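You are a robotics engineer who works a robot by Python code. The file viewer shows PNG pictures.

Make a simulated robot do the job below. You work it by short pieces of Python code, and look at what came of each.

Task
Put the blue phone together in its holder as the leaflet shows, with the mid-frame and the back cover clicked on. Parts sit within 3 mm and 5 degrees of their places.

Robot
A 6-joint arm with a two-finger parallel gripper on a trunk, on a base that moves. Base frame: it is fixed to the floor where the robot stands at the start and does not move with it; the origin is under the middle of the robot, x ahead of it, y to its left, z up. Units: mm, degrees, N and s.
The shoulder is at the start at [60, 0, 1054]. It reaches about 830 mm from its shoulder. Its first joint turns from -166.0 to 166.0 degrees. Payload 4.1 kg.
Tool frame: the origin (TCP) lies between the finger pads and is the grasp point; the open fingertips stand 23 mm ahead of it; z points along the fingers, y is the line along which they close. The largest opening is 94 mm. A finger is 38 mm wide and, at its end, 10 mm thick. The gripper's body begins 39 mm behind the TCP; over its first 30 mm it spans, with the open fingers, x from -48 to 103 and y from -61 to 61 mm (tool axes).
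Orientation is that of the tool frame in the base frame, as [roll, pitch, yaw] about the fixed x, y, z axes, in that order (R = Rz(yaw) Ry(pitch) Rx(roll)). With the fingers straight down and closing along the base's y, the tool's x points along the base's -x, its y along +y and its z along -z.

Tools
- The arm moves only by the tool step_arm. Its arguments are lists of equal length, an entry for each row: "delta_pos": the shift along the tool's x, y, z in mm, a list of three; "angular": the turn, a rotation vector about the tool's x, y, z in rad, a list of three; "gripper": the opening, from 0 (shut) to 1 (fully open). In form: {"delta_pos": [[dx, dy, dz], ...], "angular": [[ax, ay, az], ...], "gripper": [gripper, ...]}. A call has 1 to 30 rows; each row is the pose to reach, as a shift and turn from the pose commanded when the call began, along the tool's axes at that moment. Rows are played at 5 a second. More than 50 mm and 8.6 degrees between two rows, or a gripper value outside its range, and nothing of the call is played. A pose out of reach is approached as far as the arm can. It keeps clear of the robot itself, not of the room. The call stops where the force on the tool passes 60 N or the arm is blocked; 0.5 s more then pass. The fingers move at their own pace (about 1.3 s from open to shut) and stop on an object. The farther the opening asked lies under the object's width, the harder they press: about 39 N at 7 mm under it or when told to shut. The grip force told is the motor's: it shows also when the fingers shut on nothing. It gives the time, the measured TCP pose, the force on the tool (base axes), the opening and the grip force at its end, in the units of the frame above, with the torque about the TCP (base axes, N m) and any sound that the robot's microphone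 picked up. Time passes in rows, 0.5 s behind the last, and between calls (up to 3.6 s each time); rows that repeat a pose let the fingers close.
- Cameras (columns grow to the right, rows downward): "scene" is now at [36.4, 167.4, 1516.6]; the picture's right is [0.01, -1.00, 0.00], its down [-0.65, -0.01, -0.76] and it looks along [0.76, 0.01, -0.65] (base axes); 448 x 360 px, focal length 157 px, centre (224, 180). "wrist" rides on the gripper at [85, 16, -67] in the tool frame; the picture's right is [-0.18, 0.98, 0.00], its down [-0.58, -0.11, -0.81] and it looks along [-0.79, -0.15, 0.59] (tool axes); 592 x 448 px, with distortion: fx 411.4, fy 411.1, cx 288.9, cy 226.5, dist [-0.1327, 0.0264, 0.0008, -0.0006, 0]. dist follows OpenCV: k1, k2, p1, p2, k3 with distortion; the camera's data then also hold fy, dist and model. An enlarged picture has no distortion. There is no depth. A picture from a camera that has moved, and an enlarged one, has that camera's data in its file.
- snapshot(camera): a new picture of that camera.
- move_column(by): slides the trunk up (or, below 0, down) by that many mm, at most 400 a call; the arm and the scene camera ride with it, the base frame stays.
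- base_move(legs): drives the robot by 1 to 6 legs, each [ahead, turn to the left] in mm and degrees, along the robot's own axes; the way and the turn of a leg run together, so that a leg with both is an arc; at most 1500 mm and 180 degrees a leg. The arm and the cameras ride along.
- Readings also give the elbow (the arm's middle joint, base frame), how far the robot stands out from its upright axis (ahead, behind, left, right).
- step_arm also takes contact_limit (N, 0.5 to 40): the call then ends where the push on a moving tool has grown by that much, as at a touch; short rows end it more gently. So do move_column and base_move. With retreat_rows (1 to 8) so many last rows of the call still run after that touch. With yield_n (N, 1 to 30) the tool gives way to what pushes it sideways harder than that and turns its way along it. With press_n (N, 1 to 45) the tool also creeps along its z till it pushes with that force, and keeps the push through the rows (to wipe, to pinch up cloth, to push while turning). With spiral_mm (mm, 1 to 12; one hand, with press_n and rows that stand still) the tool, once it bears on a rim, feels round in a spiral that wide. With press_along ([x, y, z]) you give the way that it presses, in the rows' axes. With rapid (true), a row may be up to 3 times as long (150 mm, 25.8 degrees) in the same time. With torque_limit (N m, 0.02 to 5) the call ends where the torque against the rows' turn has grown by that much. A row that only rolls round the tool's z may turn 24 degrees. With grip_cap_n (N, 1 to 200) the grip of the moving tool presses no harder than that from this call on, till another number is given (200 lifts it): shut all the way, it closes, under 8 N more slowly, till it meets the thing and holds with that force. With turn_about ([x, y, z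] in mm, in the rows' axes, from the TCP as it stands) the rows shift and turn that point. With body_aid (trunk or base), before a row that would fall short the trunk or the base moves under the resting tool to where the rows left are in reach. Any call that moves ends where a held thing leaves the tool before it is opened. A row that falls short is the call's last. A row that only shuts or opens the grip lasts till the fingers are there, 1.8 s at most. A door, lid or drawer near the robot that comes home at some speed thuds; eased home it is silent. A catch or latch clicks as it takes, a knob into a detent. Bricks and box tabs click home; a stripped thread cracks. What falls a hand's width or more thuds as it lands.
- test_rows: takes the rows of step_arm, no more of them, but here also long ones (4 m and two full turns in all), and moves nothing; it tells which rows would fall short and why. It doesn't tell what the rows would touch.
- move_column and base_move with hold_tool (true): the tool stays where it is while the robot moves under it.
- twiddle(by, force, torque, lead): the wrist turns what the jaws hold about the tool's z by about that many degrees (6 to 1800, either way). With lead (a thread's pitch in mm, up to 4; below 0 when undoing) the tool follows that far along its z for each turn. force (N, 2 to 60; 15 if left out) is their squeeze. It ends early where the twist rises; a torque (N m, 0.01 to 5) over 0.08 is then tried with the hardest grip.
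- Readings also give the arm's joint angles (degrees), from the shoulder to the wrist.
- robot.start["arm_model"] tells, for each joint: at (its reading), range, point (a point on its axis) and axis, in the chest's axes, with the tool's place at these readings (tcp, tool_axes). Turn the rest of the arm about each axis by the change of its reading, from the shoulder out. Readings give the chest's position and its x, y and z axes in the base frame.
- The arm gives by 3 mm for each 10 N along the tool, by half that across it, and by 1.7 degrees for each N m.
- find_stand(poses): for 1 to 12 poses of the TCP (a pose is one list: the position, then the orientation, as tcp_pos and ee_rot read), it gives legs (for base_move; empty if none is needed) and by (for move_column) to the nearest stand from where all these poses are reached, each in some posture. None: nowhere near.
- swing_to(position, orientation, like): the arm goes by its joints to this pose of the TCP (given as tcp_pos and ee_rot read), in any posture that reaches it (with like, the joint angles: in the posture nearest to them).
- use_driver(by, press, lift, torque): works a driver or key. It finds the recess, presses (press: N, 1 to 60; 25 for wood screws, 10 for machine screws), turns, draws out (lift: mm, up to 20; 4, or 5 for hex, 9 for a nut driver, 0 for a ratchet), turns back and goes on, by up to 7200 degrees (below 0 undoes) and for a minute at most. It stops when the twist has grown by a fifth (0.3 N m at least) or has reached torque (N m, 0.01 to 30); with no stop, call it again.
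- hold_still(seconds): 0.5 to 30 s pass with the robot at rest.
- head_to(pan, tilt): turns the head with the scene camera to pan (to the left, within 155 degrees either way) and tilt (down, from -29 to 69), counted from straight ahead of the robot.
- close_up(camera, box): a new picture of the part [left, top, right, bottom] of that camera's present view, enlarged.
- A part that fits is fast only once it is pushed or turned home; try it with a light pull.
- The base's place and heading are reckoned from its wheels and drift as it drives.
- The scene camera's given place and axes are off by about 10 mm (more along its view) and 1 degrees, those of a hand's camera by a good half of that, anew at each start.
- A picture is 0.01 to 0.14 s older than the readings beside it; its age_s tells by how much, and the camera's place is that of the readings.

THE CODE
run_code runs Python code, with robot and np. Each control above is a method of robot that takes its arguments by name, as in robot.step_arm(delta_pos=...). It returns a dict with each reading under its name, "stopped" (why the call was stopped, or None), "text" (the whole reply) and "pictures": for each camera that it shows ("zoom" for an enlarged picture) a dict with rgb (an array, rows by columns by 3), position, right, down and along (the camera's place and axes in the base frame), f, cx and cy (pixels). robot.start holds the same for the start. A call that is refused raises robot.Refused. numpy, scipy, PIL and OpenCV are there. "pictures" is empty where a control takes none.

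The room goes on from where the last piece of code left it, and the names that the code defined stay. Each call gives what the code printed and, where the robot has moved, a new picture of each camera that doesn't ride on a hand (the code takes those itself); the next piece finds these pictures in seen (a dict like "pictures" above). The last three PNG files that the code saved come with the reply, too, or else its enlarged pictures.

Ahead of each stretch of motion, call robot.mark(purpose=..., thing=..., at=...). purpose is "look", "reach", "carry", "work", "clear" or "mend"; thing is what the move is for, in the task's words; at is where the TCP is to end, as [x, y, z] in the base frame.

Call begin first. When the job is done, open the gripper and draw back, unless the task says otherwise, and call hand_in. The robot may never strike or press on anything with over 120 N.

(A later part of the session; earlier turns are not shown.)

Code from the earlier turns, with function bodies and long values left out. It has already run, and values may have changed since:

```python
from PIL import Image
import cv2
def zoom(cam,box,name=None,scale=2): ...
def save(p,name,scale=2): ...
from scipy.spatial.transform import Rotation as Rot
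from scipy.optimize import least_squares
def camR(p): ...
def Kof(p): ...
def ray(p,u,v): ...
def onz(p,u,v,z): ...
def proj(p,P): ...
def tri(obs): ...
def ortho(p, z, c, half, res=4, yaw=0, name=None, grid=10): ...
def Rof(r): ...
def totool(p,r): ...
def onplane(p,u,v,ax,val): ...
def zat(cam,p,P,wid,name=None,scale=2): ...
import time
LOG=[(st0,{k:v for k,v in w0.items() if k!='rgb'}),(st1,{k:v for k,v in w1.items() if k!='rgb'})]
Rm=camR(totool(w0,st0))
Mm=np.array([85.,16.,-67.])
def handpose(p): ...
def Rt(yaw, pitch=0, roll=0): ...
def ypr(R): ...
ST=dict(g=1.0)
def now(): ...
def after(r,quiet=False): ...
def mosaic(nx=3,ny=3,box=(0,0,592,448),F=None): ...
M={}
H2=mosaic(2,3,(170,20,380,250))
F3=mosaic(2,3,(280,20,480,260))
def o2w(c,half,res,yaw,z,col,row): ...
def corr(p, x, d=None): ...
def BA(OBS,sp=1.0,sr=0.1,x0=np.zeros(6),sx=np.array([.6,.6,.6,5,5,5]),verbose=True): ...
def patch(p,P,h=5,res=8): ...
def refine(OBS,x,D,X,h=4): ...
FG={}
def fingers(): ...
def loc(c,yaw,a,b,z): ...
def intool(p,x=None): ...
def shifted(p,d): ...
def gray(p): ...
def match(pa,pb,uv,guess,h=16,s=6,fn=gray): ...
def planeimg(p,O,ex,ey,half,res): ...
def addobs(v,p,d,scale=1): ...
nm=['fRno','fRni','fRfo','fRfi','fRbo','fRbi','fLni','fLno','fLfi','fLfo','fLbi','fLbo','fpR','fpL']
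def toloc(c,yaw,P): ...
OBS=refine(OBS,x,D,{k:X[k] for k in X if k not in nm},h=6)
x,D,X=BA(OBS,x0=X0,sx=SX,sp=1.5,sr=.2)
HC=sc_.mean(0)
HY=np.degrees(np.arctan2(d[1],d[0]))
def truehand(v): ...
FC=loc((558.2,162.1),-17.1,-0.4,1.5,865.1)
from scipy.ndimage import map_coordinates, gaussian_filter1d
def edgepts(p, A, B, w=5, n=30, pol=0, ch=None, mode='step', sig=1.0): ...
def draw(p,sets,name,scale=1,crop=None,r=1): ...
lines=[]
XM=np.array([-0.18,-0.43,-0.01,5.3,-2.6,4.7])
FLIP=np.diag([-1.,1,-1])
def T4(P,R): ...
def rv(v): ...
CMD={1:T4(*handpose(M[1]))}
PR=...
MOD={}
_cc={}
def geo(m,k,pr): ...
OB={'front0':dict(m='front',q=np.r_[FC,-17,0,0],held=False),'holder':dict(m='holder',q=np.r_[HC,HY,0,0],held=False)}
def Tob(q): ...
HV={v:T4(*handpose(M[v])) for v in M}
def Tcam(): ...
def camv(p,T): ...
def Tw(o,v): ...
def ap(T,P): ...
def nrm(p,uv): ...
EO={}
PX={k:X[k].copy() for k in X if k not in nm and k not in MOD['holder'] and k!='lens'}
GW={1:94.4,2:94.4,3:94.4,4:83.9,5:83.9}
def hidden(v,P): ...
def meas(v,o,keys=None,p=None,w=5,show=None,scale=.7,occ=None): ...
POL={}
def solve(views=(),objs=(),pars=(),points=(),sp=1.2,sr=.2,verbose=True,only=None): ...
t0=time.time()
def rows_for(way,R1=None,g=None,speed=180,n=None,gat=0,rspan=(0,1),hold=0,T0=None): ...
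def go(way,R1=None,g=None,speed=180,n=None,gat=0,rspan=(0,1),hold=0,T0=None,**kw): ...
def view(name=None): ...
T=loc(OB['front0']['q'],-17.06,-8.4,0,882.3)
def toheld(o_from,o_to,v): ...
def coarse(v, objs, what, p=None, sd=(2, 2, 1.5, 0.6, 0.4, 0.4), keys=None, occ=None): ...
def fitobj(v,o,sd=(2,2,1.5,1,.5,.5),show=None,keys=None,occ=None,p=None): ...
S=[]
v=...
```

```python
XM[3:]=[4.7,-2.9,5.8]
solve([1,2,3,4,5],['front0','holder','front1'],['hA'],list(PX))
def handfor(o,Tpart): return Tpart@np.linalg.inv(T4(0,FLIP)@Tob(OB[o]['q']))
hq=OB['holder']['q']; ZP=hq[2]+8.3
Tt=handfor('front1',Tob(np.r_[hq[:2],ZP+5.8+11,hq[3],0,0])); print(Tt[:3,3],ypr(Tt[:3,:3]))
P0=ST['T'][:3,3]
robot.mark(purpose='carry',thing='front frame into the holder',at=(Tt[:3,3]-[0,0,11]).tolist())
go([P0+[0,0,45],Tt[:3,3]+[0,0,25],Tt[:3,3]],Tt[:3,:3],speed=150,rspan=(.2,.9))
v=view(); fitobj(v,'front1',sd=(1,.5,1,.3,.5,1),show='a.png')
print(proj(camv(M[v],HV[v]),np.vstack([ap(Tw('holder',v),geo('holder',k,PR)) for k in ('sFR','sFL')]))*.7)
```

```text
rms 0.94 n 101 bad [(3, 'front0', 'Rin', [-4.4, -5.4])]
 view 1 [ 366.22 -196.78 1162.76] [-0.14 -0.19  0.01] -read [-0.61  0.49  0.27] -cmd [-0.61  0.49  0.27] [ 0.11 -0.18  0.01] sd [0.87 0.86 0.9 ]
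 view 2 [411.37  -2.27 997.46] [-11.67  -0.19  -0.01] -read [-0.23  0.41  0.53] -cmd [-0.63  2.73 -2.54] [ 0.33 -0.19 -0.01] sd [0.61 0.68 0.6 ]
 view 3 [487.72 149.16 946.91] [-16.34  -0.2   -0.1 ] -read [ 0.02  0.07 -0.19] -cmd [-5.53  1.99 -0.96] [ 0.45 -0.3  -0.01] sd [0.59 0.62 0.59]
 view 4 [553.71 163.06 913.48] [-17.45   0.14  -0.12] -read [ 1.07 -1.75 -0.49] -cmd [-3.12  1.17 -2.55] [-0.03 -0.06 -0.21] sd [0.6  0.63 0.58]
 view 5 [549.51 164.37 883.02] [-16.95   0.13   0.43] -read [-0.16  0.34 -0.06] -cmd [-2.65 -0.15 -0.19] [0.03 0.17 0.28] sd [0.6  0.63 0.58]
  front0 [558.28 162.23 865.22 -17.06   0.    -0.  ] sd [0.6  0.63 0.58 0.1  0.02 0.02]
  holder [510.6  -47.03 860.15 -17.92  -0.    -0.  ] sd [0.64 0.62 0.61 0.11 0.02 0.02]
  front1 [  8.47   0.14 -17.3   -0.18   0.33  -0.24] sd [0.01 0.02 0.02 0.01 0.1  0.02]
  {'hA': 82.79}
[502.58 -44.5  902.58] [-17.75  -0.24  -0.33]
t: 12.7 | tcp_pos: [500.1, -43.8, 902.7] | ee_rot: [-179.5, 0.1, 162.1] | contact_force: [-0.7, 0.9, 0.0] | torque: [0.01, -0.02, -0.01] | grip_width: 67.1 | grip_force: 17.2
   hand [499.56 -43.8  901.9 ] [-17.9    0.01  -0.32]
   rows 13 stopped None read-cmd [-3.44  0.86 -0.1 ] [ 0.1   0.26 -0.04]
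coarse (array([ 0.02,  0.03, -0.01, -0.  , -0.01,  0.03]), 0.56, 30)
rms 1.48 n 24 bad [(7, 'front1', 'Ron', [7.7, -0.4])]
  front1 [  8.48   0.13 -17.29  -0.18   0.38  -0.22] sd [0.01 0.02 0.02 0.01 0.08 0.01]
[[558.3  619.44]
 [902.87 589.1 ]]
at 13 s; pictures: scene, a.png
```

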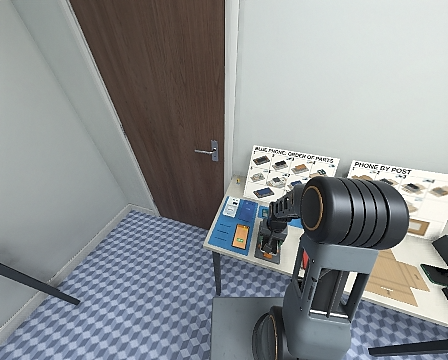

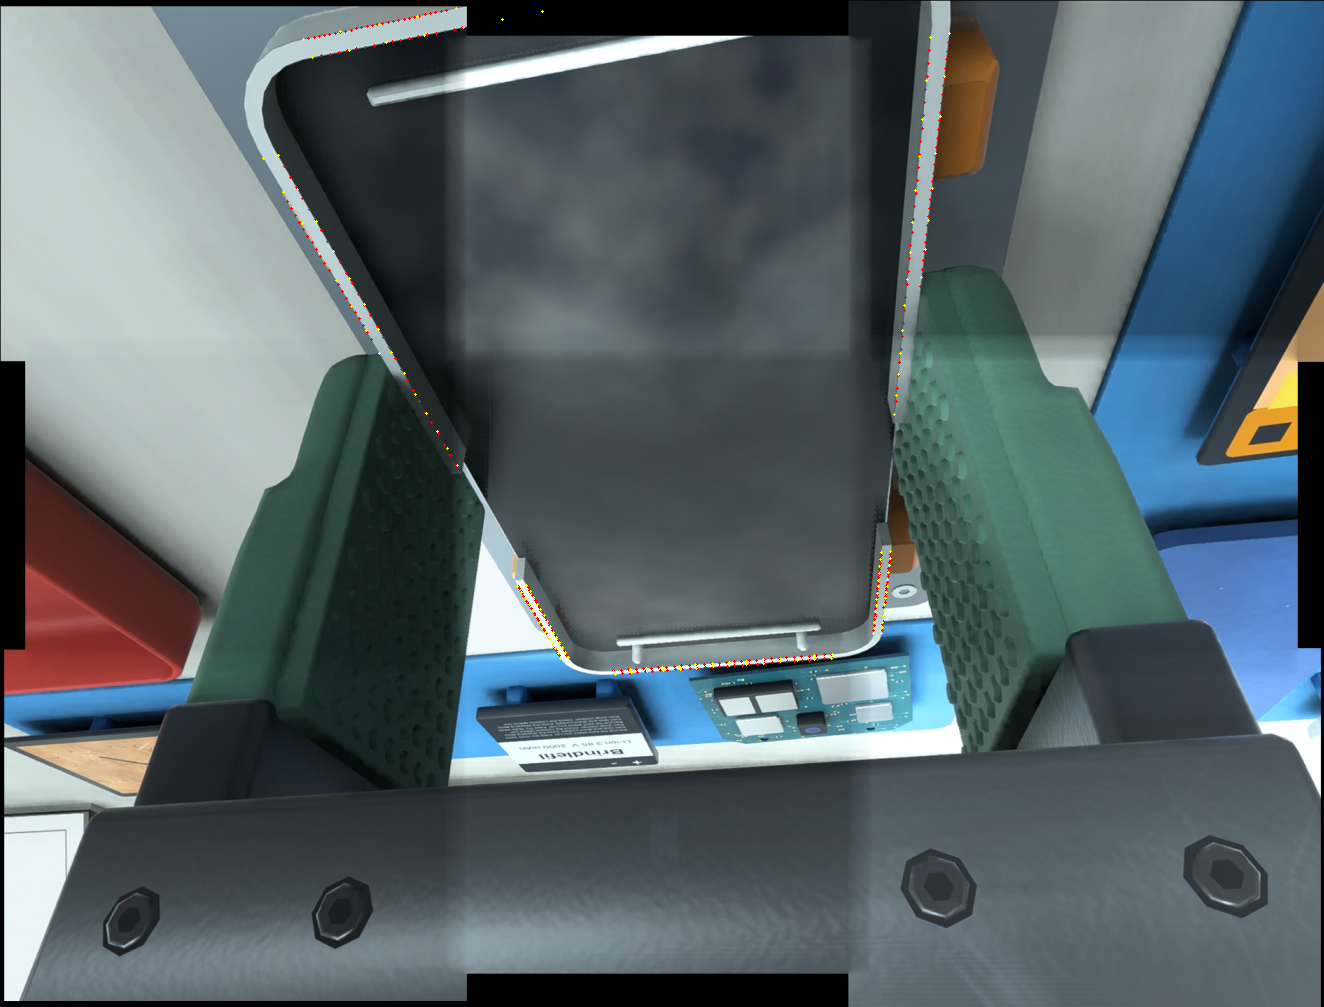

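```python
PR.update(pW=52.,pL=91.,pz=.3,gz=13.5,gA=46.,gl=5.5,gE=81.5)
MOD['holder'].update(pL='(-80,pW,-pz),(80,pW,-pz)',pR='(-80,-pW,-pz),(80,-pW,-pz)',pF='(pL,-44,-pz),(pL,-21,-pz)',pF2='(pL,21,-pz),(pL,44,-pz)',
  gNL='(-gA+gl,36.5,gz),(-gA+gl,40.5,gz)',gNR='(-gA+gl,-36.5,gz),(-gA+gl,-40.5,gz)',gFL='(gA+gl,36.5,gz),(gA+gl,40.5,gz)',gFR='(gA+gl,-36.5,gz),(gA+gl,-40.5,gz)',gF='(gE,-14,gz),(gE,14,gz)')
def wpt(o,k,v): return PX[k] if o is None else ap(Tw(o,v),geo(OB[o]['m'],k,PR))[0]
def track(v,items,h=4,s=3,ref=None,occ=None,thr=.8):
    c=camv(M[v],HV[v]); out=[]
    for o,k in items:
        P=wpt(o,k,v); uv=proj(c,P)[0]; Hh,Ww=M[v]['rgb'].shape[:2]
        if hidden(v,P[None])[0] or not(10<uv[0]<Ww-10 and 10<uv[1]<Hh-10) or (occ is not None and occ(P[None])[0]): continue
        vs=[vv for (vv,oo,kk) in EO if oo==o and kk==k and vv!=v]
        if not vs: continue
        dr=lambda vv:(lambda d:d/np.linalg.norm(d))(wpt(o,k,vv)-camv(M[vv],HV[vv])['position'])
        v0=ref if ref in vs else max(vs,key=lambda vv:dr(vv)@dr(v)); c0=camv(M[v0],HV[v0]); u0=EO[v0,o,k][0]*c0['f']+[c0['cx'],c0['cy']]
        T=cv2.GaussianBlur(patch(c0,onz(c0,*u0,wpt(o,k,v0)[2]),h),(0,0),1.5); I=cv2.GaussianBlur(patch(c,P,h+s),(0,0),1.5)
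        m=cv2.matchTemplate(I,T,cv2.TM_CCOEFF_NORMED); i,j=np.unravel_index(m.argmax(),m.shape)
        if m.max()<thr or min(i,j)==0 or max(i,j)==m.shape[0]-1: out.append((k,'poor',round(float(m.max()),2))); continue
        di=.5*(m[i-1,j]-m[i+1,j])/(m[i-1,j]-2*m[i,j]+m[i+1,j]); dj=.5*(m[i,j-1]-m[i,j+1])/(m[i,j-1]-2*m[i,j]+m[i,j+1])
        d=np.array([-(i+di)/8+s,-(j+dj)/8+s,0]); EO[v,o,k]=nrm(c,proj(c,P+d)); out.append((k,round(float(m.max()),2),d[:2].round(1).tolist()))
    return out
def occbox(v,o,lo,hi):
    def f(P):
        Ti=np.linalg.inv(Tw(o,v)); Q=ap(Ti,P); c=ap(Ti,camv(M[v],HV[v])['position']); d=Q-c
        with np.errstate(all='ignore'): t1=(np.array(lo)-c)/d;t2=(np.array(hi)-c)/d
        a=np.minimum(t1,t2).max(1);b=np.maximum(t1,t2).min(1); return (a<b)&(a<1)
    return f
HS=[('holder',k) for k in('sFR','sFL','sNR','sNL')]
print(meas(2,'holder',p=H2,w=6,show='a.png',scale=.8)); print(meas(1,'holder',['pF','gNL','gNR','gFR','gF'],w=4)); print(meas(3,'holder',['gNL','gFL'],w=4))
solve(pars=['pW','pL','pz','gz','gA','gl','gE'])
oc=occbox(7,'front1',(-70,-35,-7),(70,35,1))
print(track(7,HS+[(None,k) for k in PX],occ=oc,s=4))
solve([7]); print(meas(7,'holder',w=5,occ=oc,show='b.png')); solve([7])
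def rel(o,ref,v):
    T=np.linalg.inv(Tw(ref,v))@Tw(o,v); return np.r_[T[:3,3],Rot.from_matrix(T[:3,:3]).as_euler('ZXY',degrees=True)]
print(rel('front1','holder',7))
```

```text
['sFR', 'sNL', 'sNR', 'sFL', 'pL', 'pR', 'pF', 'pF2', 'gNL', 'gNR', 'gFL', 'gFR', 'gF']
['sFR', 'pF', 'gF']
['sNL', 'gNL']
rms 1.01 n 16 bad []
  {'pW': 51.88, 'pL': 91.54, 'pz': 0.38, 'gz': 13.14, 'gA': 45.86, 'gl': 5.64, 'gE': 81.9}
[('sFL', 0.96, [1.4, 0.1]), ('brin', 0.99, [2.0, -0.9]), ('chip', 0.99, [1.4, 0.5])]
rms 1.69 n 15 bad [(7, 'front1', 'Ron', [7.7, -0.4])]
 view 7 [499.1  -44.09 901.39] [-17.86  -0.04  -0.32] -read [-0.46 -0.29 -0.5 ] -cmd [-3.91  0.57 -0.61] [ 0.14  0.22 -0.04] sd [0.21 0.2  0.37]
['sFL', 'pL', 'pR', 'gNL', 'gFL']
rms 1.61 n 19 bad [(7, 'front1', 'Ron', [7.7, -0.4])]
 view 7 [499.18 -44.1  901.78] [-17.85  -0.15  -0.42] -read [-0.39 -0.29 -0.11] -cmd [-3.83  0.56 -0.22] [ 0.15  0.11 -0.14] sd [0.05 0.06 0.03]
[-3.33 -0.71 24.32 -0.1  -0.04 -0.07]
at 13 s; pictures: a.png, b.png
```

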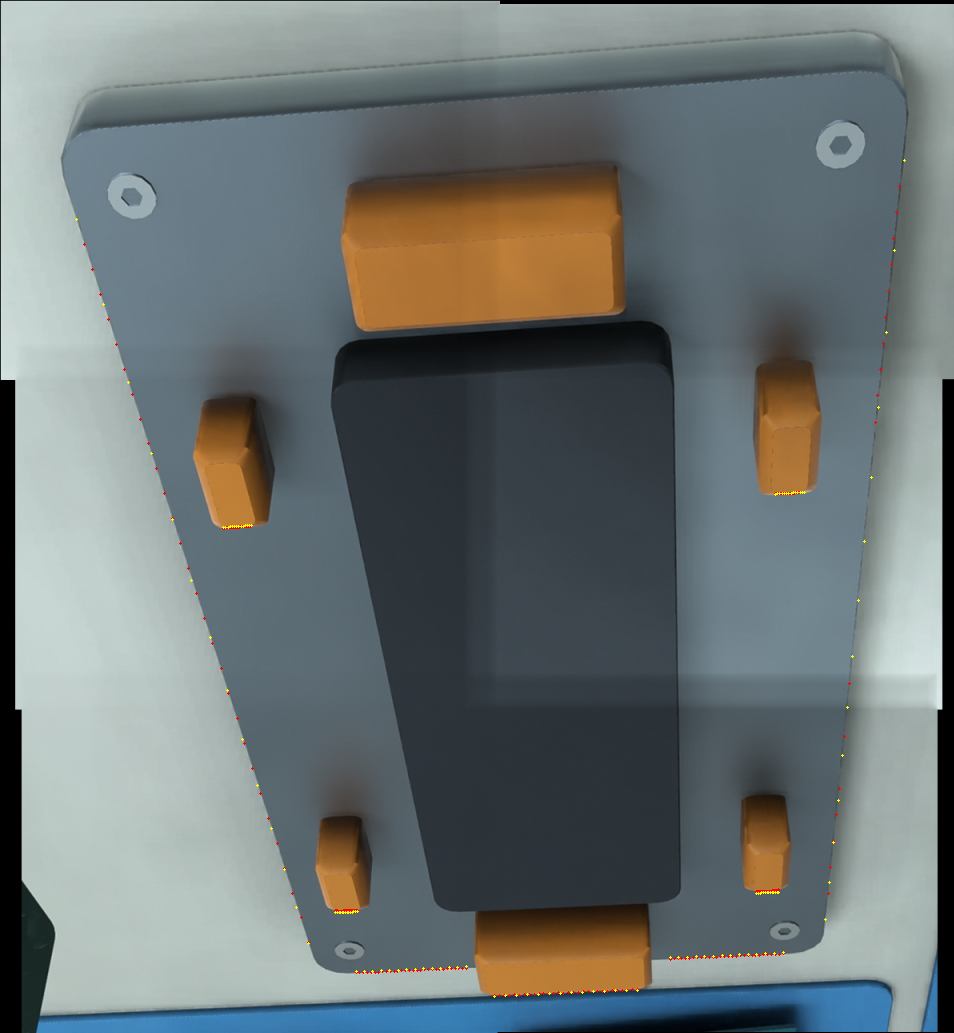

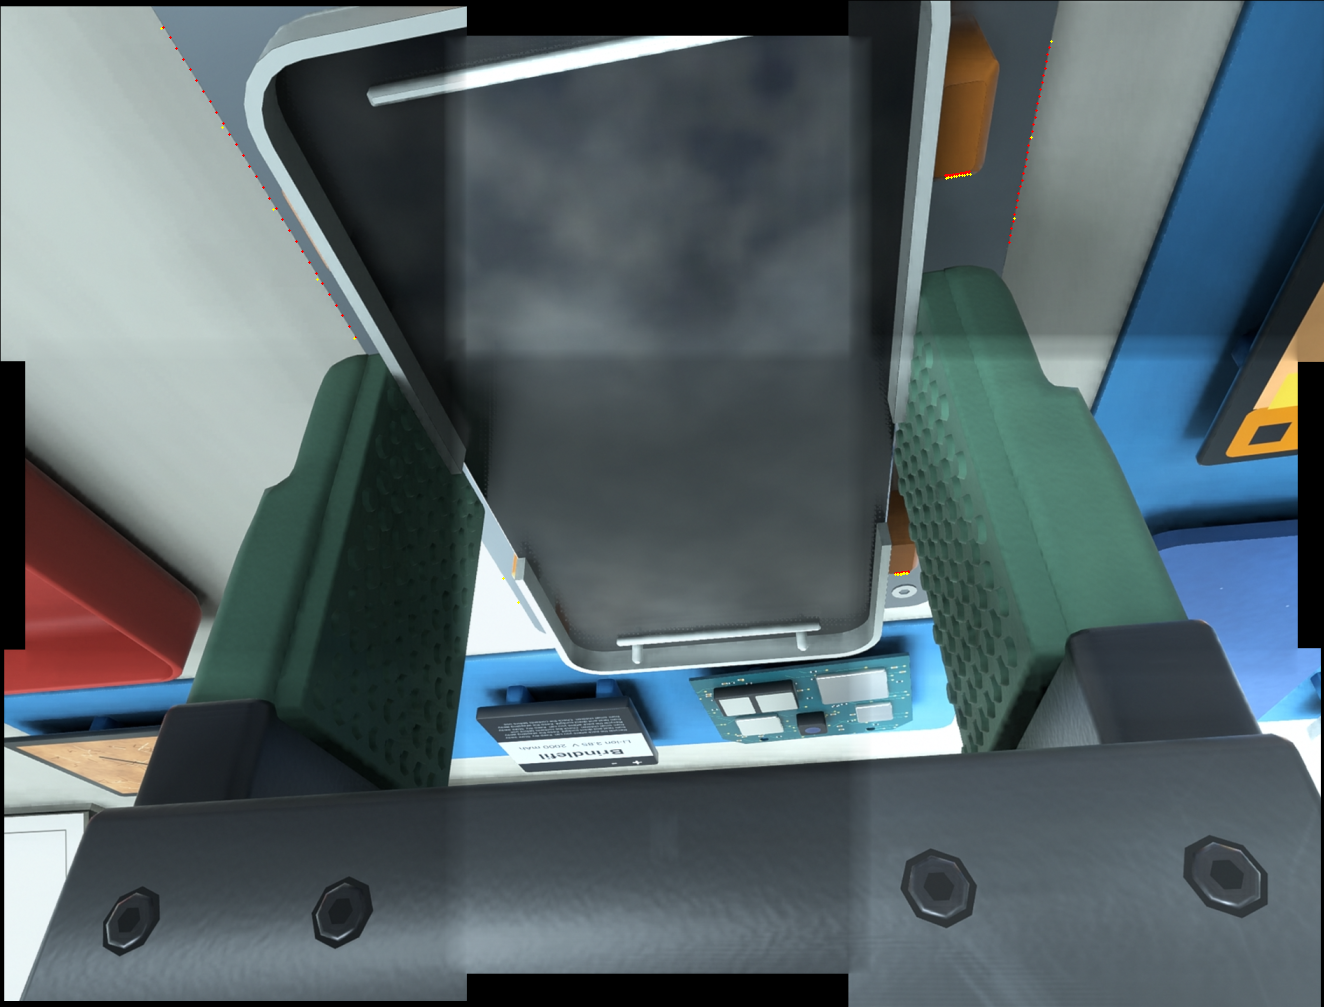

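```python
AM=robot.start['arm_model']; JI=[0,1,3,4,5,6]
CH=T4([117.3,0.4,1053.8],rv([0,0,0.09]))
def fk(q):
    T=np.eye(4)
    for j,a in zip(JI,q):
        R=rv(np.array(AM['axis'][j])/np.linalg.norm(AM['axis'][j])*(a-AM['at'][j])); p=np.array(AM['point'][j]); T=T@T4(p-R@p,R)
    U,_,Vt=np.linalg.svd(np.array(AM['tool_axes']).T)
    return CH@T@T4(AM['tcp'],U@Vt)
def ik(T,q0=(0,10,120,0,50,10)):
    def f(q):
        F=fk(q); return np.r_[F[:3,3]-T[:3,3],300*Rot.from_matrix(F[:3,:3]@T[:3,:3].T).as_rotvec()]
    return least_squares(f,np.array(q0,float)).x
HV[6]=HV[6]
prev=None
for v,(r,c) in zip(range(1,8),LOG[1:]):
    qr=np.array(r['joint angles'])[JI]; qc=ik(CMD[v],qr); qt=ik(HV[v],qr); qd=ik(T4(*handpose(M[v])),qr)
    print(v,'q',qr,'chest',r['chest position'],r['trunk travel left (down, up)'],r['t']); print('    moved',None if prev is None else qc-prev,'\n    true-cmd',qt-qc,' cam-cmd',qd-qc,' enc-cmd',qr-qc); prev=qc
print(seen['scene']['position'])
```

```text
1 q [ 46.2 -18.6 118.3   0.   80.3 -46.1] chest [117.8, 1.1, 1054.2] [-484.0, 106.0] 1.4
    moved None 
    true-cmd [-0.06 -0.07  0.01 -0.13  0.19 -0.03]  cam-cmd [0. 0. 0. 0. 0. 0.]  enc-cmd [-0.11 -0.18  0.02  0.    0.17 -0.13]
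2 q [  0.6 -14.9 145.2   0.1  49.7  10.9] chest [117.6, 0.0, 1053.7] [-484.0, 106.0] 4.1
    moved [-44.88   3.1   26.79  -0.   -29.89  56.63] 
    true-cmd [-0.64  0.33  0.24  0.04 -0.38  0.29]  cam-cmd [-0.48  0.38  0.31  0.15 -0.61  0.09]  enc-cmd [-0.83  0.42  0.13  0.1  -0.54  0.24]
3 q [-25.8  11.3 127.3  -0.2  41.6  42.1] chest [117.3, 0.1, 1053.7] [-484.0, 106.0] 6.0
    moved [-26.31  26.75 -18.11  -0.2   -8.66  31.26] 
    true-cmd [-0.59 -0.38  0.74  0.29 -0.13 -0.08]  cam-cmd [-0.65 -0.42  0.76  0.1  -0.12  0.24]  enc-cmd [-0.91 -0.13  0.34  0.    0.01  0.18]
4 q [-23.6  24.7 114.4  -0.4  40.8  41.2] chest [117.4, 0.1, 1053.7] [-484.0, 106.0] 7.1
    moved [  1.91  13.12 -12.67   0.11  -0.64  -1.36] 
    true-cmd [-0.37  0.07  0.47 -0.19 -0.36  0.55]  cam-cmd [-0.67 -0.07  0.6  -0.22 -0.45  0.84]  enc-cmd [-0.62  0.15  0.12 -0.31 -0.14  0.64]
5 q [-23.8  28.2 115.7   0.3  35.7  40.3] chest [117.4, 0.0, 1053.7] [-484.0, 106.0] 8.4
    moved [-0.51  3.97  1.04  0.32 -4.88 -0.19] 
    true-cmd [-0.09 -0.4   0.77  0.18 -0.67 -0.09]  cam-cmd [-0.04 -0.44  0.82  0.14 -0.76 -0.16]  enc-cmd [-0.31 -0.32  0.37  0.07 -0.37 -0.07]
6 q [-23.9  28.7 115.   -0.2  36.7  40.9] chest [117.4, 0.0, 1053.8] [-484.0, 106.0] 9.6
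    moved [-0.19  0.31 -0.38 -0.4   0.45  0.61] 
    true-cmd [-0.15 -0.18  0.23 -0.09 -0.03 -0.04]  cam-cmd [-0.15 -0.18  0.23 -0.09 -0.03 -0.04]  enc-cmd [-0.22 -0.14  0.06 -0.03  0.18 -0.08]
7 q [  7.5  15.3 132.7  -0.7  32.1  10.8] chest [117.4, 0.0, 1053.7] [-484.0, 106.0] 12.7
    moved [ 31.53 -13.15  17.13  -0.26  -3.99 -30.39] 
    true-cmd [-0.09 -0.5   0.84 -0.3  -0.42  0.2 ]  cam-cmd [-0.11 -0.54  0.87 -0.16 -0.58  0.15]  enc-cmd [-0.36 -0.39  0.63 -0.27 -0.43  0.21]
[ 153.4  168.  1516.6]
at 13 s; pictures: none, as the robot has not moved
```

```python
ST['T']=HV[7].copy()
Tt=handfor('front1',Tob(np.r_[hq[:2],hq[2]+13.2+5.8+1.8,hq[3],0,0])); print(Tt[:3,3],ypr(Tt[:3,:3]))
go([Tt[:3,3]],Tt[:3,:3],n=4)
def locate(v,occ=None,items=None,objs=('holder',),show=None,s=4):
    print(track(v,(HS+[(None,k) for k in PX]) if items is None else items,occ=occ,s=s)); solve([v],verbose=False)
    for o in objs: meas(v,o,w=6,occ=occ)
    solve([v],verbose=False)
    for o in objs: meas(v,o,w=3,occ=occ,show=show if o==objs[0] else None)
    solve([v]); ST['T']=HV[v].copy()
v=view(); locate(v,occbox(v,'front1',(-70,-35,-7),(70,35,1)),show='a.png'); print(rel('front1','holder',v))
```

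```text
[502.58 -44.48 898.27] [-17.75  -0.22  -0.38]
t: 13.6 | tcp_pos: [504.9, -44.0, 898.6] | ee_rot: [-179.5, 0.0, 162.1] | contact_force: [0.8, 0.7, -0.9] | torque: [0.01, 0.0, 0.01] | grip_width: 67.1 | grip_force: 17.1
   hand [503.85 -42.81 898.23] [-17.84  -0.04  -0.32]
   rows 4 stopped None read-cmd [-2.55  2.23 -0.26] [ 0.06  0.29 -0.08]
[('sFL', 0.99, [0.9, 1.5]), ('brin', 0.99, [1.4, 1.1]), ('chip', 'poor', 0.52)]
rms 0.84 n 6 bad []
 view 8 [503.15 -44.44 898.58] [-17.82  -0.23  -0.3 ] -read [-0.71 -1.63  0.35] -cmd [-3.25  0.6   0.1 ] [ 0.08  0.1  -0.06] sd [0.05 0.05 0.03]
[ 0.53  0.23 21.11 -0.07  0.08  0.01]
at 14 s; pictures: scene, a.png
```

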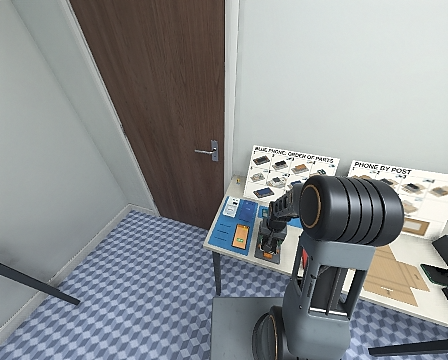

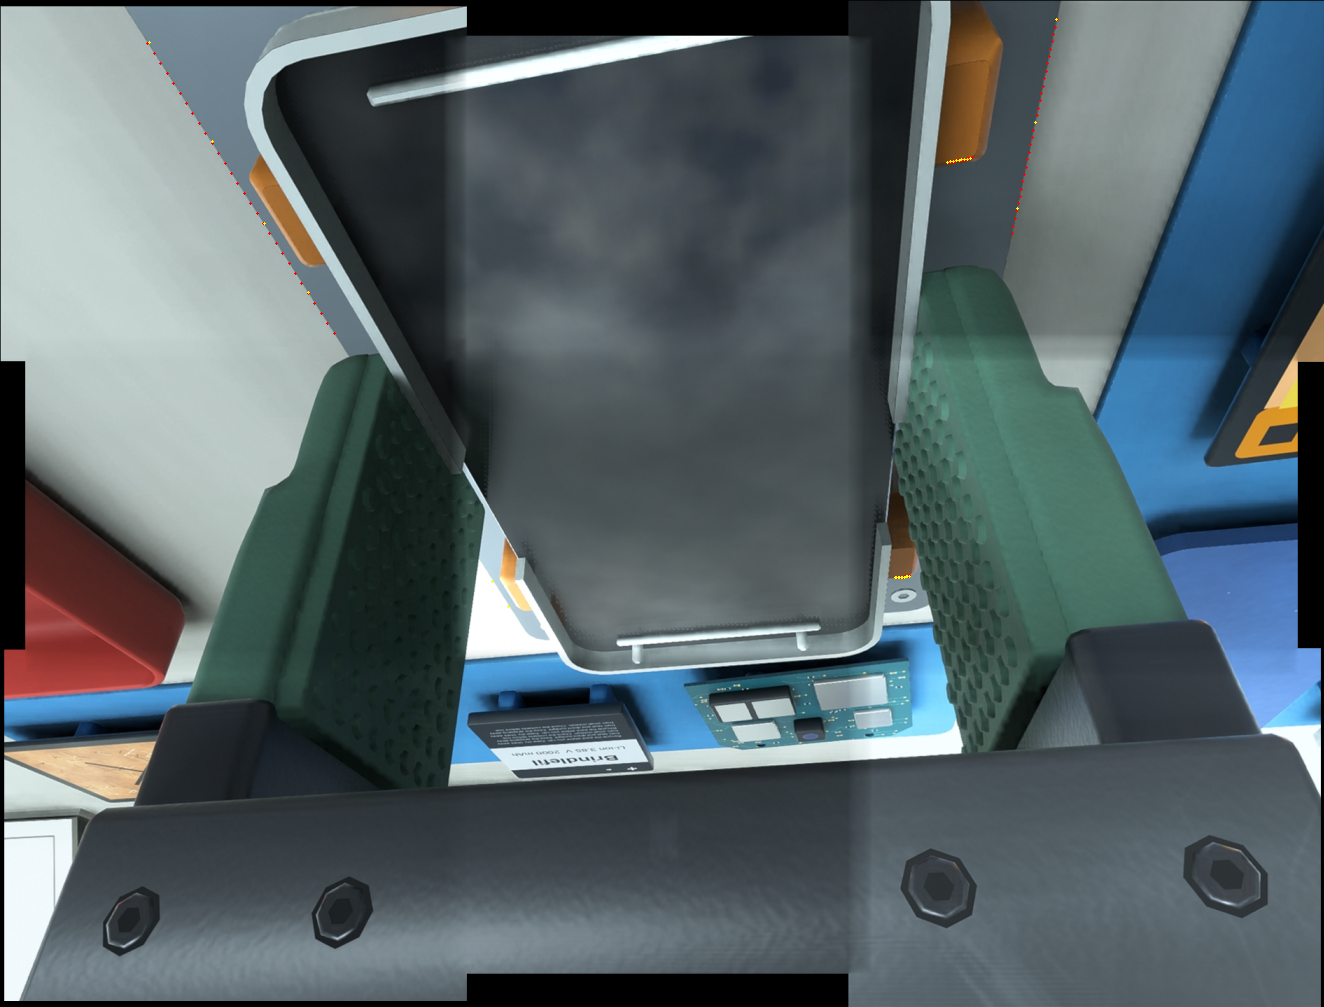

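```python
T1=handfor('front1',Tob(np.r_[hq[:2],hq[2]+19,hq[3],0,0]))
go([T1[:3,3],T1[:3,3]-[0,0,6.3]],T1[:3,:3],n=6,contact_limit=6)
v=view(); locate(v,occbox(v,'front1',(-70,-35,-7),(70,35,1)),show='a.png')
def refit_held(o,v,**kw):
    for k in [k for k in EO if k[1]==o]: del EO[k]
    fitobj(v,o,**kw)
refit_held('front1',v,sd=(1,.5,1,.3,.5,1)); print(rel('front1','holder',v))
```

```text
t: 15.5 | tcp_pos: [503.4, -43.2, 893.6] | ee_rot: [-179.5, 0.0, 162.1] | contact_force: [0.0, 0.9, -0.7] | torque: [0.01, 0.02, 0.03] | grip_width: 67.1 | grip_force: 16.9 | stopped in row 6: the force on the tool changed by as much as was asked; the commanded pose now lies on the row's line, as far along as the tool got
   hand [503.24 -44.12 891.97] [-17.91  -0.08  -0.35]
   rows 6 stopped stopped in row 6: the force on the tool changed by as much as was asked; the commanded pose now lies on the row's line, as far along as the tool got read-cmd [-2.57  0.94  1.9 ] [-0.07  0.24 -0.03]
[('sFL', 0.98, [-1.9, 0.3]), ('chip', 'poor', 0.37)]
rms 1.1 n 7 bad []
 view 9 [502.9  -44.04 893.62] [-17.92  -0.31  -0.37] -read [-0.34  0.08  1.64] -cmd [-0.34  0.08  1.64] [-0.02 -0.23 -0.01] sd [0.07 0.14 0.12]
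coarse (array([-0.01,  0.04, -0.01,  0.01, -0.07,  0.01]), 0.56, 30)
rms 0.71 n 12 bad []
  front1 [  8.48   0.15 -17.3   -0.17   0.34  -0.21] sd [0.01 0.02 0.02 0.01 0.08 0.02]
[ 0.15  0.51 16.12 -0.17 -0.02  0.11]
at 15 s; pictures: scene, a.png
```

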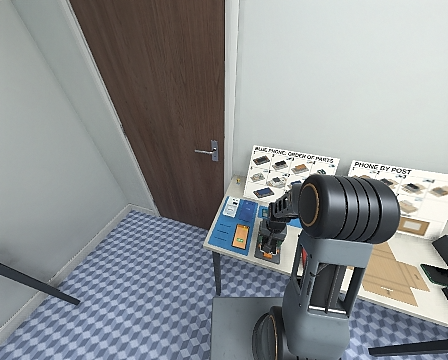

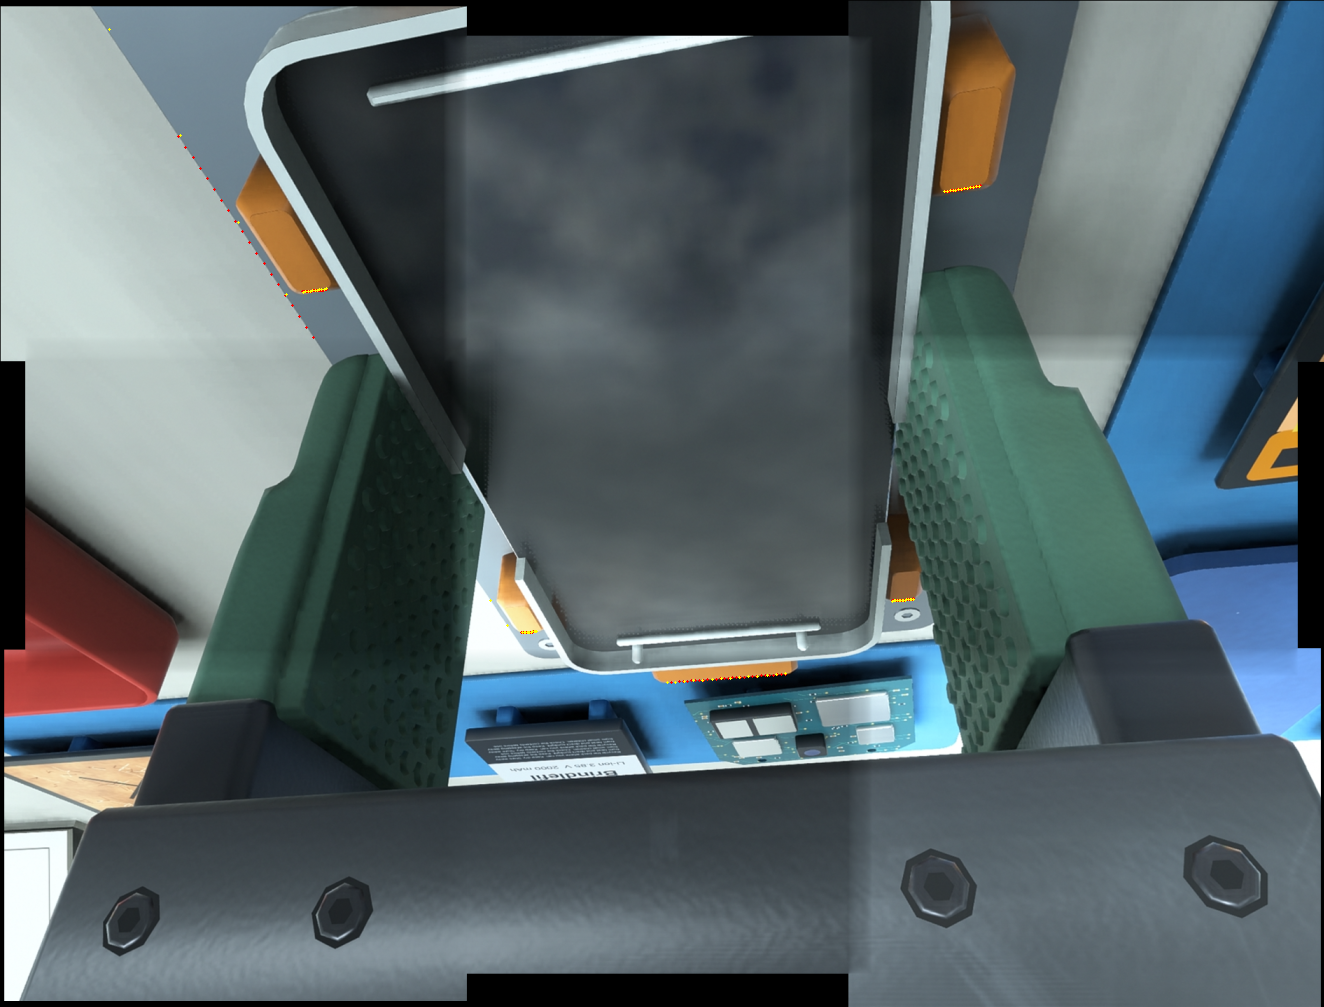

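```python
def locate(v,occ=None,items=None,objs=('holder',),show=None,s=2,keys=None,sd=(1.5,1.5,1.5,.25,.25,.25)):
    print('coarse',coarse(v,objs,'view',sd=sd,occ=occ,keys=keys))
    print(track(v,(HS+[(None,k) for k in PX]) if items is None else items,occ=occ,s=s))
    for o in objs: meas(v,o,(keys or {}).get(o),w=4,occ=occ)
    solve([v],verbose=False)
    for o in objs: meas(v,o,(keys or {}).get(o),w=3,occ=occ,show=show if o==objs[0] else None)
    solve([v]); ST['T']=HV[v].copy()
locate(v,occbox(v,'front1',(-70,-35,-6),(70,35,.5))); print(rel('front1','holder',v))
```

```text
coarse (array([-0.01, -0.03, -0.01, -0.01, -0.01, -0.  ]), 0.5, 10)
[('sFL', 0.98, [0.0, -0.1]), ('chip', 'poor', 0.34)]
rms 1.01 n 19 bad [(9, 'holder', 'gNR', [-2.4, 4.2])]
 view 9 [502.9  -44.   893.64] [-17.95  -0.32  -0.38] -read [-0.35  0.12  1.66] -cmd [-0.35  0.12  1.66] [-0.04 -0.24 -0.03] sd [0.07 0.14 0.13]
[ 0.13  0.54 16.14 -0.19 -0.04  0.11]
at 15 s; pictures: none, as the robot has not moved
```

```python
def meas(v,o,keys=None,p=None,w=5,show=None,scale=.7,occ=None):
    p=p or M[v]; c=camv(p,HV[v]); m=OB[o]['m']; S=[np.zeros((0,2))];pred=[np.zeros((0,2))]
    for k in keys or MOD[m]:
        G=ap(Tw(o,v),geo(m,k,PR))
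        if len(G)<2: continue
        Pn=G[0]+np.outer(np.linspace(0,1,120),G[1]-G[0]); uv=proj(c,Pn); Hh,Ww=p['rgb'].shape[:2]
        ok=~hidden(v,Pn)&(uv[:,0]>10)&(uv[:,1]>10)&(uv[:,0]<Ww-10)&(uv[:,1]<Hh-10)
        ii=np.where(ok)[0]; ok[ii]&=p['rgb'][uv[ii,1].astype(int)-9,uv[ii,0].astype(int)].max(1)>0
        if occ is not None: ok&=~occ(Pn)
        EO.pop((v,o,k),None)
        if ok.sum()<8: continue
        runs=np.split(np.where(ok)[0],np.where(np.diff(np.where(ok)[0])>1)[0]+1); r_=max(runs,key=lambda r:np.linalg.norm(uv[r[0]]-uv[r[-1]]))
        A,B=uv[r_[0]],uv[r_[-1]]
        if np.linalg.norm(B-A)<15: continue
        pol=POL.get((m,k))
        if pol is not None:
            t=(B-A)/np.linalg.norm(B-A); pol=np.sign((proj(c,Pn[r_[0]]+Tw(o,v)[:3,:3]@np.array(pol,float))[0]-A)@[-t[1],t[0]])
        e=edgepts(p,A,B,w,30,pol or 0); pred.append(uv[ok][::9])
        if len(e)<12: continue
        mu=e.mean(0); t=np.linalg.svd(e-mu)[2][0]; sd=((e-mu)@t).std()
        EO[v,o,k]=nrm(p,np.array([mu-sd*t,mu+sd*t])); S.append(e)
    if show: draw(p,[np.vstack(S),np.vstack(pred)],show,scale)
    return [k for (vv,oo,k) in EO if vv==v and oo==o]
locate(v,occbox(v,'front1',(-70,-35,-6),(70,35,.5))); print(rel('front1','holder',v))
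T1=handfor('front1',Tob(np.r_[hq[:2],hq[2]+13.7,hq[3],0,0]))
go([T1[:3,3]],T1[:3,:3],n=2,hold=4,g=79/94.4,gat=1.6)
v=view(); locate(v,show='a.png')
OB['front2']=dict(m='front',held=False,q=np.r_[hq[:2],hq[2]+14.1,hq[3],0,0],tilt=1)
fitobj(v,'front2',sd=(1,1,1,.3,.3,.3),show='a.png'); print(rel('front2','holder',v))
```

```text
coarse (array([-0.  , -0.03,  0.  , -0.01, -0.  , -0.02]), 0.5, 10)
[('sFL', 0.98, [0.1, -0.1]), ('chip', 'poor', 0.34)]
rms 0.99 n 20 bad [(9, 'holder', 'gNR', [-2.8, 3.7])]
 view 9 [502.93 -44.08 893.57] [-17.92  -0.29  -0.35] -read [-0.32  0.04  1.59] -cmd [-0.32  0.04  1.59] [-0.01 -0.2   0.  ] sd [0.07 0.12 0.11]
[ 0.19  0.48 16.07 -0.17 -0.01  0.08]
t: 17.1 | tcp_pos: [503.3, -43.3, 891.6] | ee_rot: [-179.5, 0.0, 162.7] | contact_force: [0.4, -1.2, 0.2] | mean force: [-0.08, -0.13, 2.09] | torque: [-0.02, 0.0, -0.02] | grip_width: 79.3 | grip_force: 0.0
   hand [502.63 -43.25 890.61] [-17.34   0.03  -0.21]
   rows 6 stopped None read-cmd [-0.26  1.29  1.02] [0.4  0.04 0.14]
coarse (array([ 0.3 , -0.9 ,  0.15, -0.01, -0.09,  0.09]), 0.4, 17)
[('sFR', 'poor', 0.44), ('sFL', 0.98, [0.4, -0.2]), ('chip', 'poor', 0.35)]
rms 3.16 n 10 bad [(10, 'holder', 'pF', [-8.6, -7.6]), (10, 'holder', 'pF2', [-6.5, 0.7])]
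 view 10 [502.95 -44.11 890.78] [-17.32  -0.1   -0.35] -read [ 0.32 -0.86  0.18] -cmd [0.06 0.43 1.19] [ 0.42 -0.09 -0.  ] sd [0.03 0.03 0.02]
coarse (array([ 0.42,  0.11,  1.8 , -0.26, -0.04,  0.09]), 0.55, 32)
rms 0.54 n 12 bad []
  front2 [511.   -46.96 876.05 -18.19   0.01   0.09] sd [0.01 0.02 0.02 0.01 0.08 0.02]
[ 0.36  0.18 15.9  -0.27  0.01  0.09]
at 17 s; pictures: scene, a.png
```

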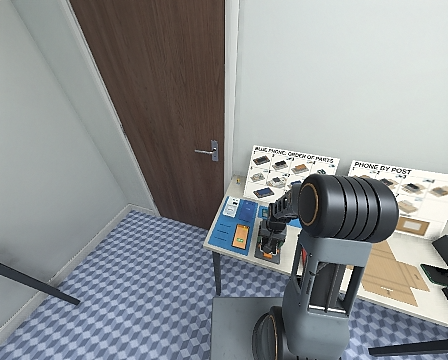

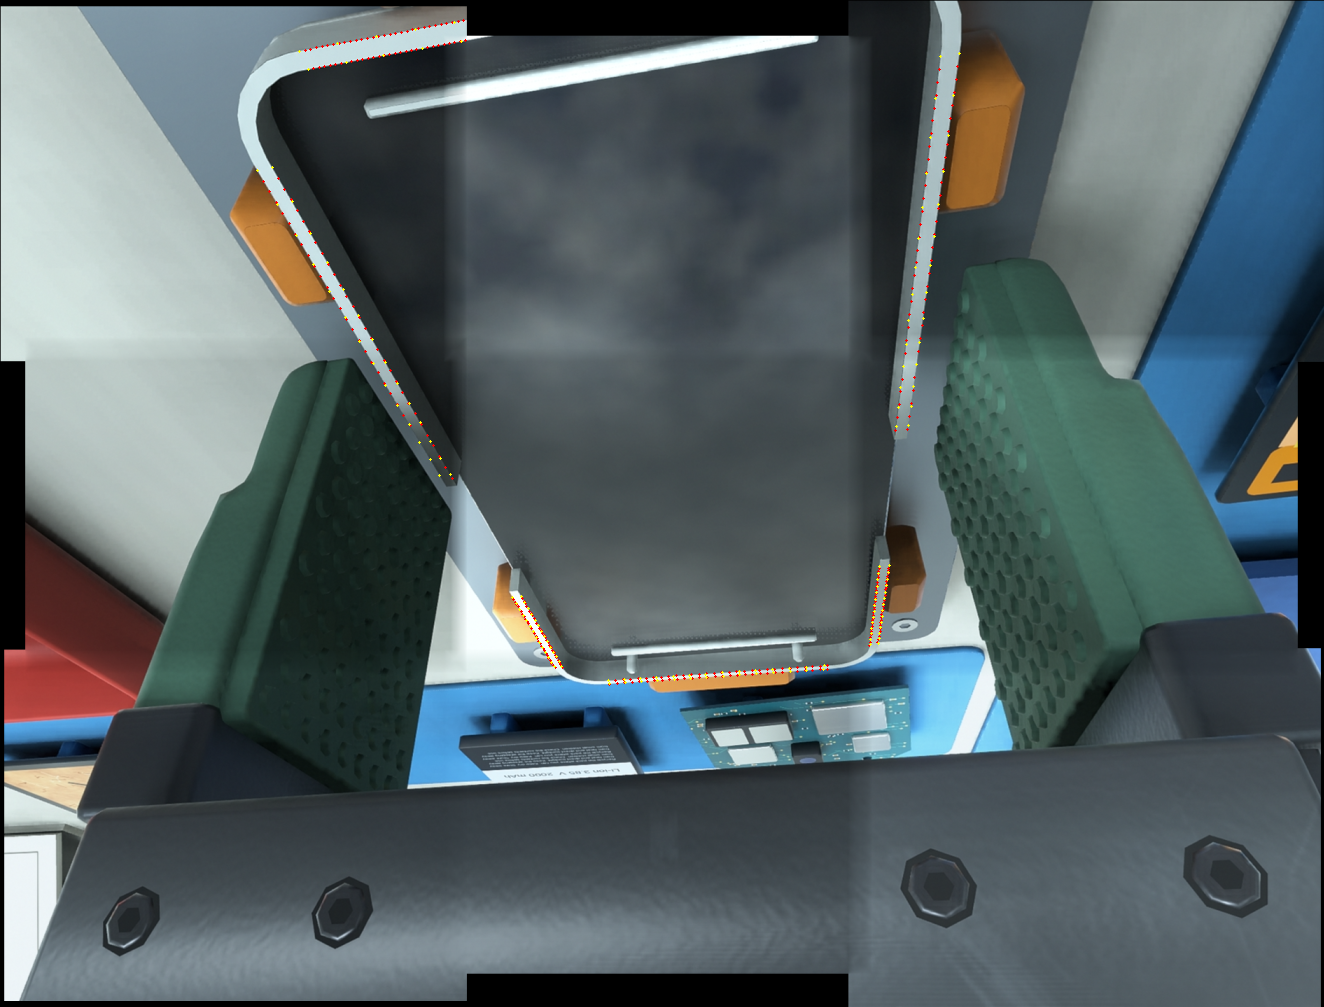

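```python
c2=camv(H2,HV[2])
for z in (8,9,10): print(z,[toloc(hq,hq[3],onz(c2,*uv,hq[2]+z))[:2].round(1).tolist() for uv in [(640,462),(700,1134),(481,820),(845,800)]])
print(toloc(hq,hq[3],onz(c2,640,413,hq[2]-.38)))
def boost(im,g=.5): return (255*(im/255.)**g).astype(np.uint8)
z=zoom('wrist',[70,0,190,90]); save(boost(z['rgb']),'a.png',1.6)
save(boost(F3['rgb'][30:400,110:610]),'b.png',2)
save(np.hstack([boost(M[2]['rgb'][100:560,1650:1890]),boost(M[1]['rgb'][150:610,1650:1890])]),'c.png',2)
```

```text
8 [[-59.4, 1.7], [60.5, 0.3], [-8.1, -22.8], [-8.1, 22.8]]
9 [[-60.2, 1.8], [59.1, 0.3], [-9.1, -22.6], [-9.0, 22.7]]
10 [[-60.9, 1.9], [57.7, 0.4], [-10.1, -22.4], [-10.0, 22.7]]
[-59.52   1.69 859.77]
at 17 s; pictures: a.png, b.png, c.png
```

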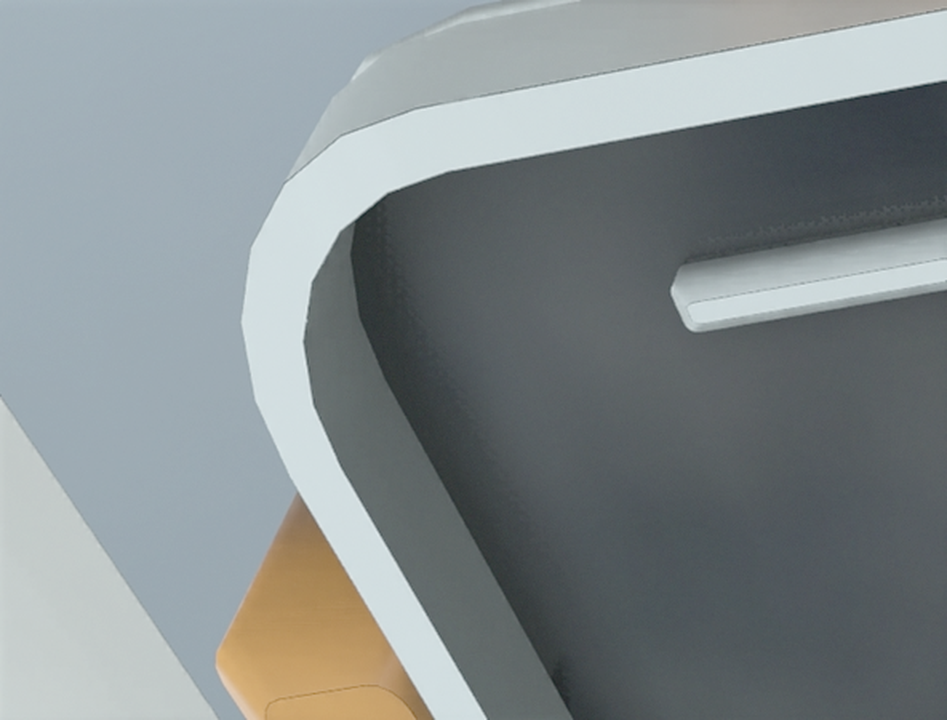

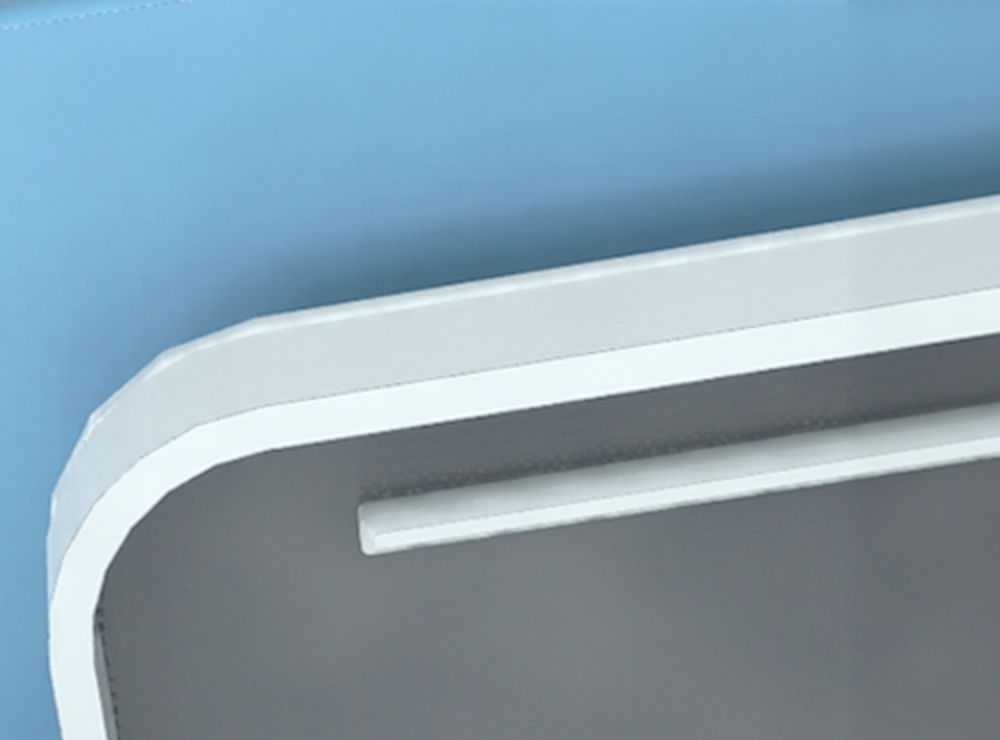

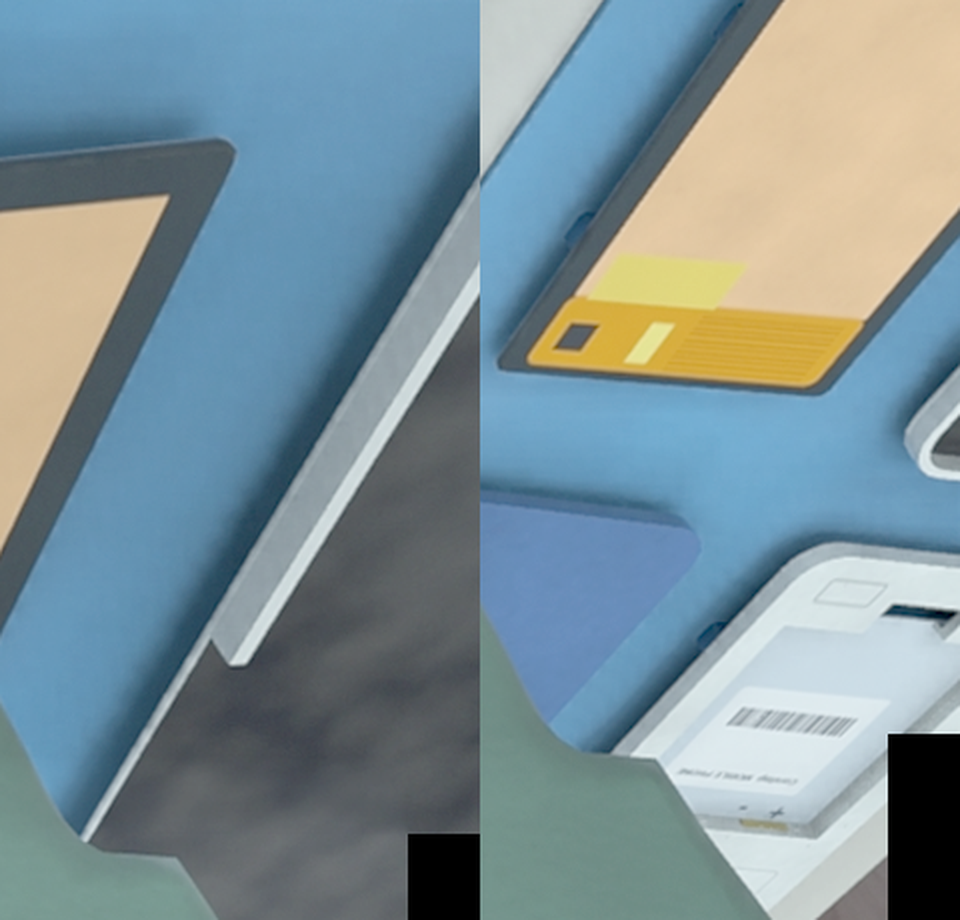

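```python
def occfront(v): return occbox(v,'front2',(-69.5,-34.3,-7),(69.5,34.3,.3))
meas(10,'holder',w=3,occ=occfront(10)); solve([10],['front2']); print(rel('front2','holder',10))
dc=(PX['cNL']+PX['cNR'])/2; d_=PX['cNL']-PX['cNR']; dy=np.degrees(np.arctan2(d_[1],d_[0]))-90; DC=loc(dc,dy,56,0,PX['new'][2]); print(DC,dy,PX['chip'],PX['cNL'],PX['cNR'])
def og(v,z,c,half,res,yaw,grid=10,p=None,b=None):
    ortho(camv(p or M[v],HV[v]),z,c,half,res,yaw,'/tmp/t.png',grid); im=np.array(Image.open('/tmp/t.png')); return boost(im,b) if b else im
save(np.hstack([og(vv,DC[2],DC,(66,38),7,dy,b=.6) for vv in (3,2)]),'a.png',1)
fq=OB['front2']['q']
save(og(3,OB['front0']['q'][2]-2.4,OB['front0']['q'],(72,38),8,OB['front0']['q'][3],p=F3),'b.png',1)
z=zoom('wrist',[262,262,382,322]); save(z,'c.png',2); Z10=z
```

```text
rms 0.74 n 21 bad []
 view 10 [502.95 -44.13 890.78] [-17.31  -0.13  -0.32] -read [ 0.32 -0.88  0.17] -cmd [0.06 0.41 1.19] [ 0.43 -0.12  0.02] sd [0.03 0.03 0.02]
  front2 [510.99 -46.97 876.04 -18.18   0.03   0.12] sd [0.03 0.03 0.03 0.03 0.09 0.02]
[ 0.36  0.17 15.89 -0.26  0.03  0.12]
[530.98  77.44 860.8 ] -16.864365094821338 [574.07  43.79 861.58] [485.23 119.54 860.64] [469.55  67.83 861.65]
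at 17 s; pictures: t.png, b.png, c.png
```

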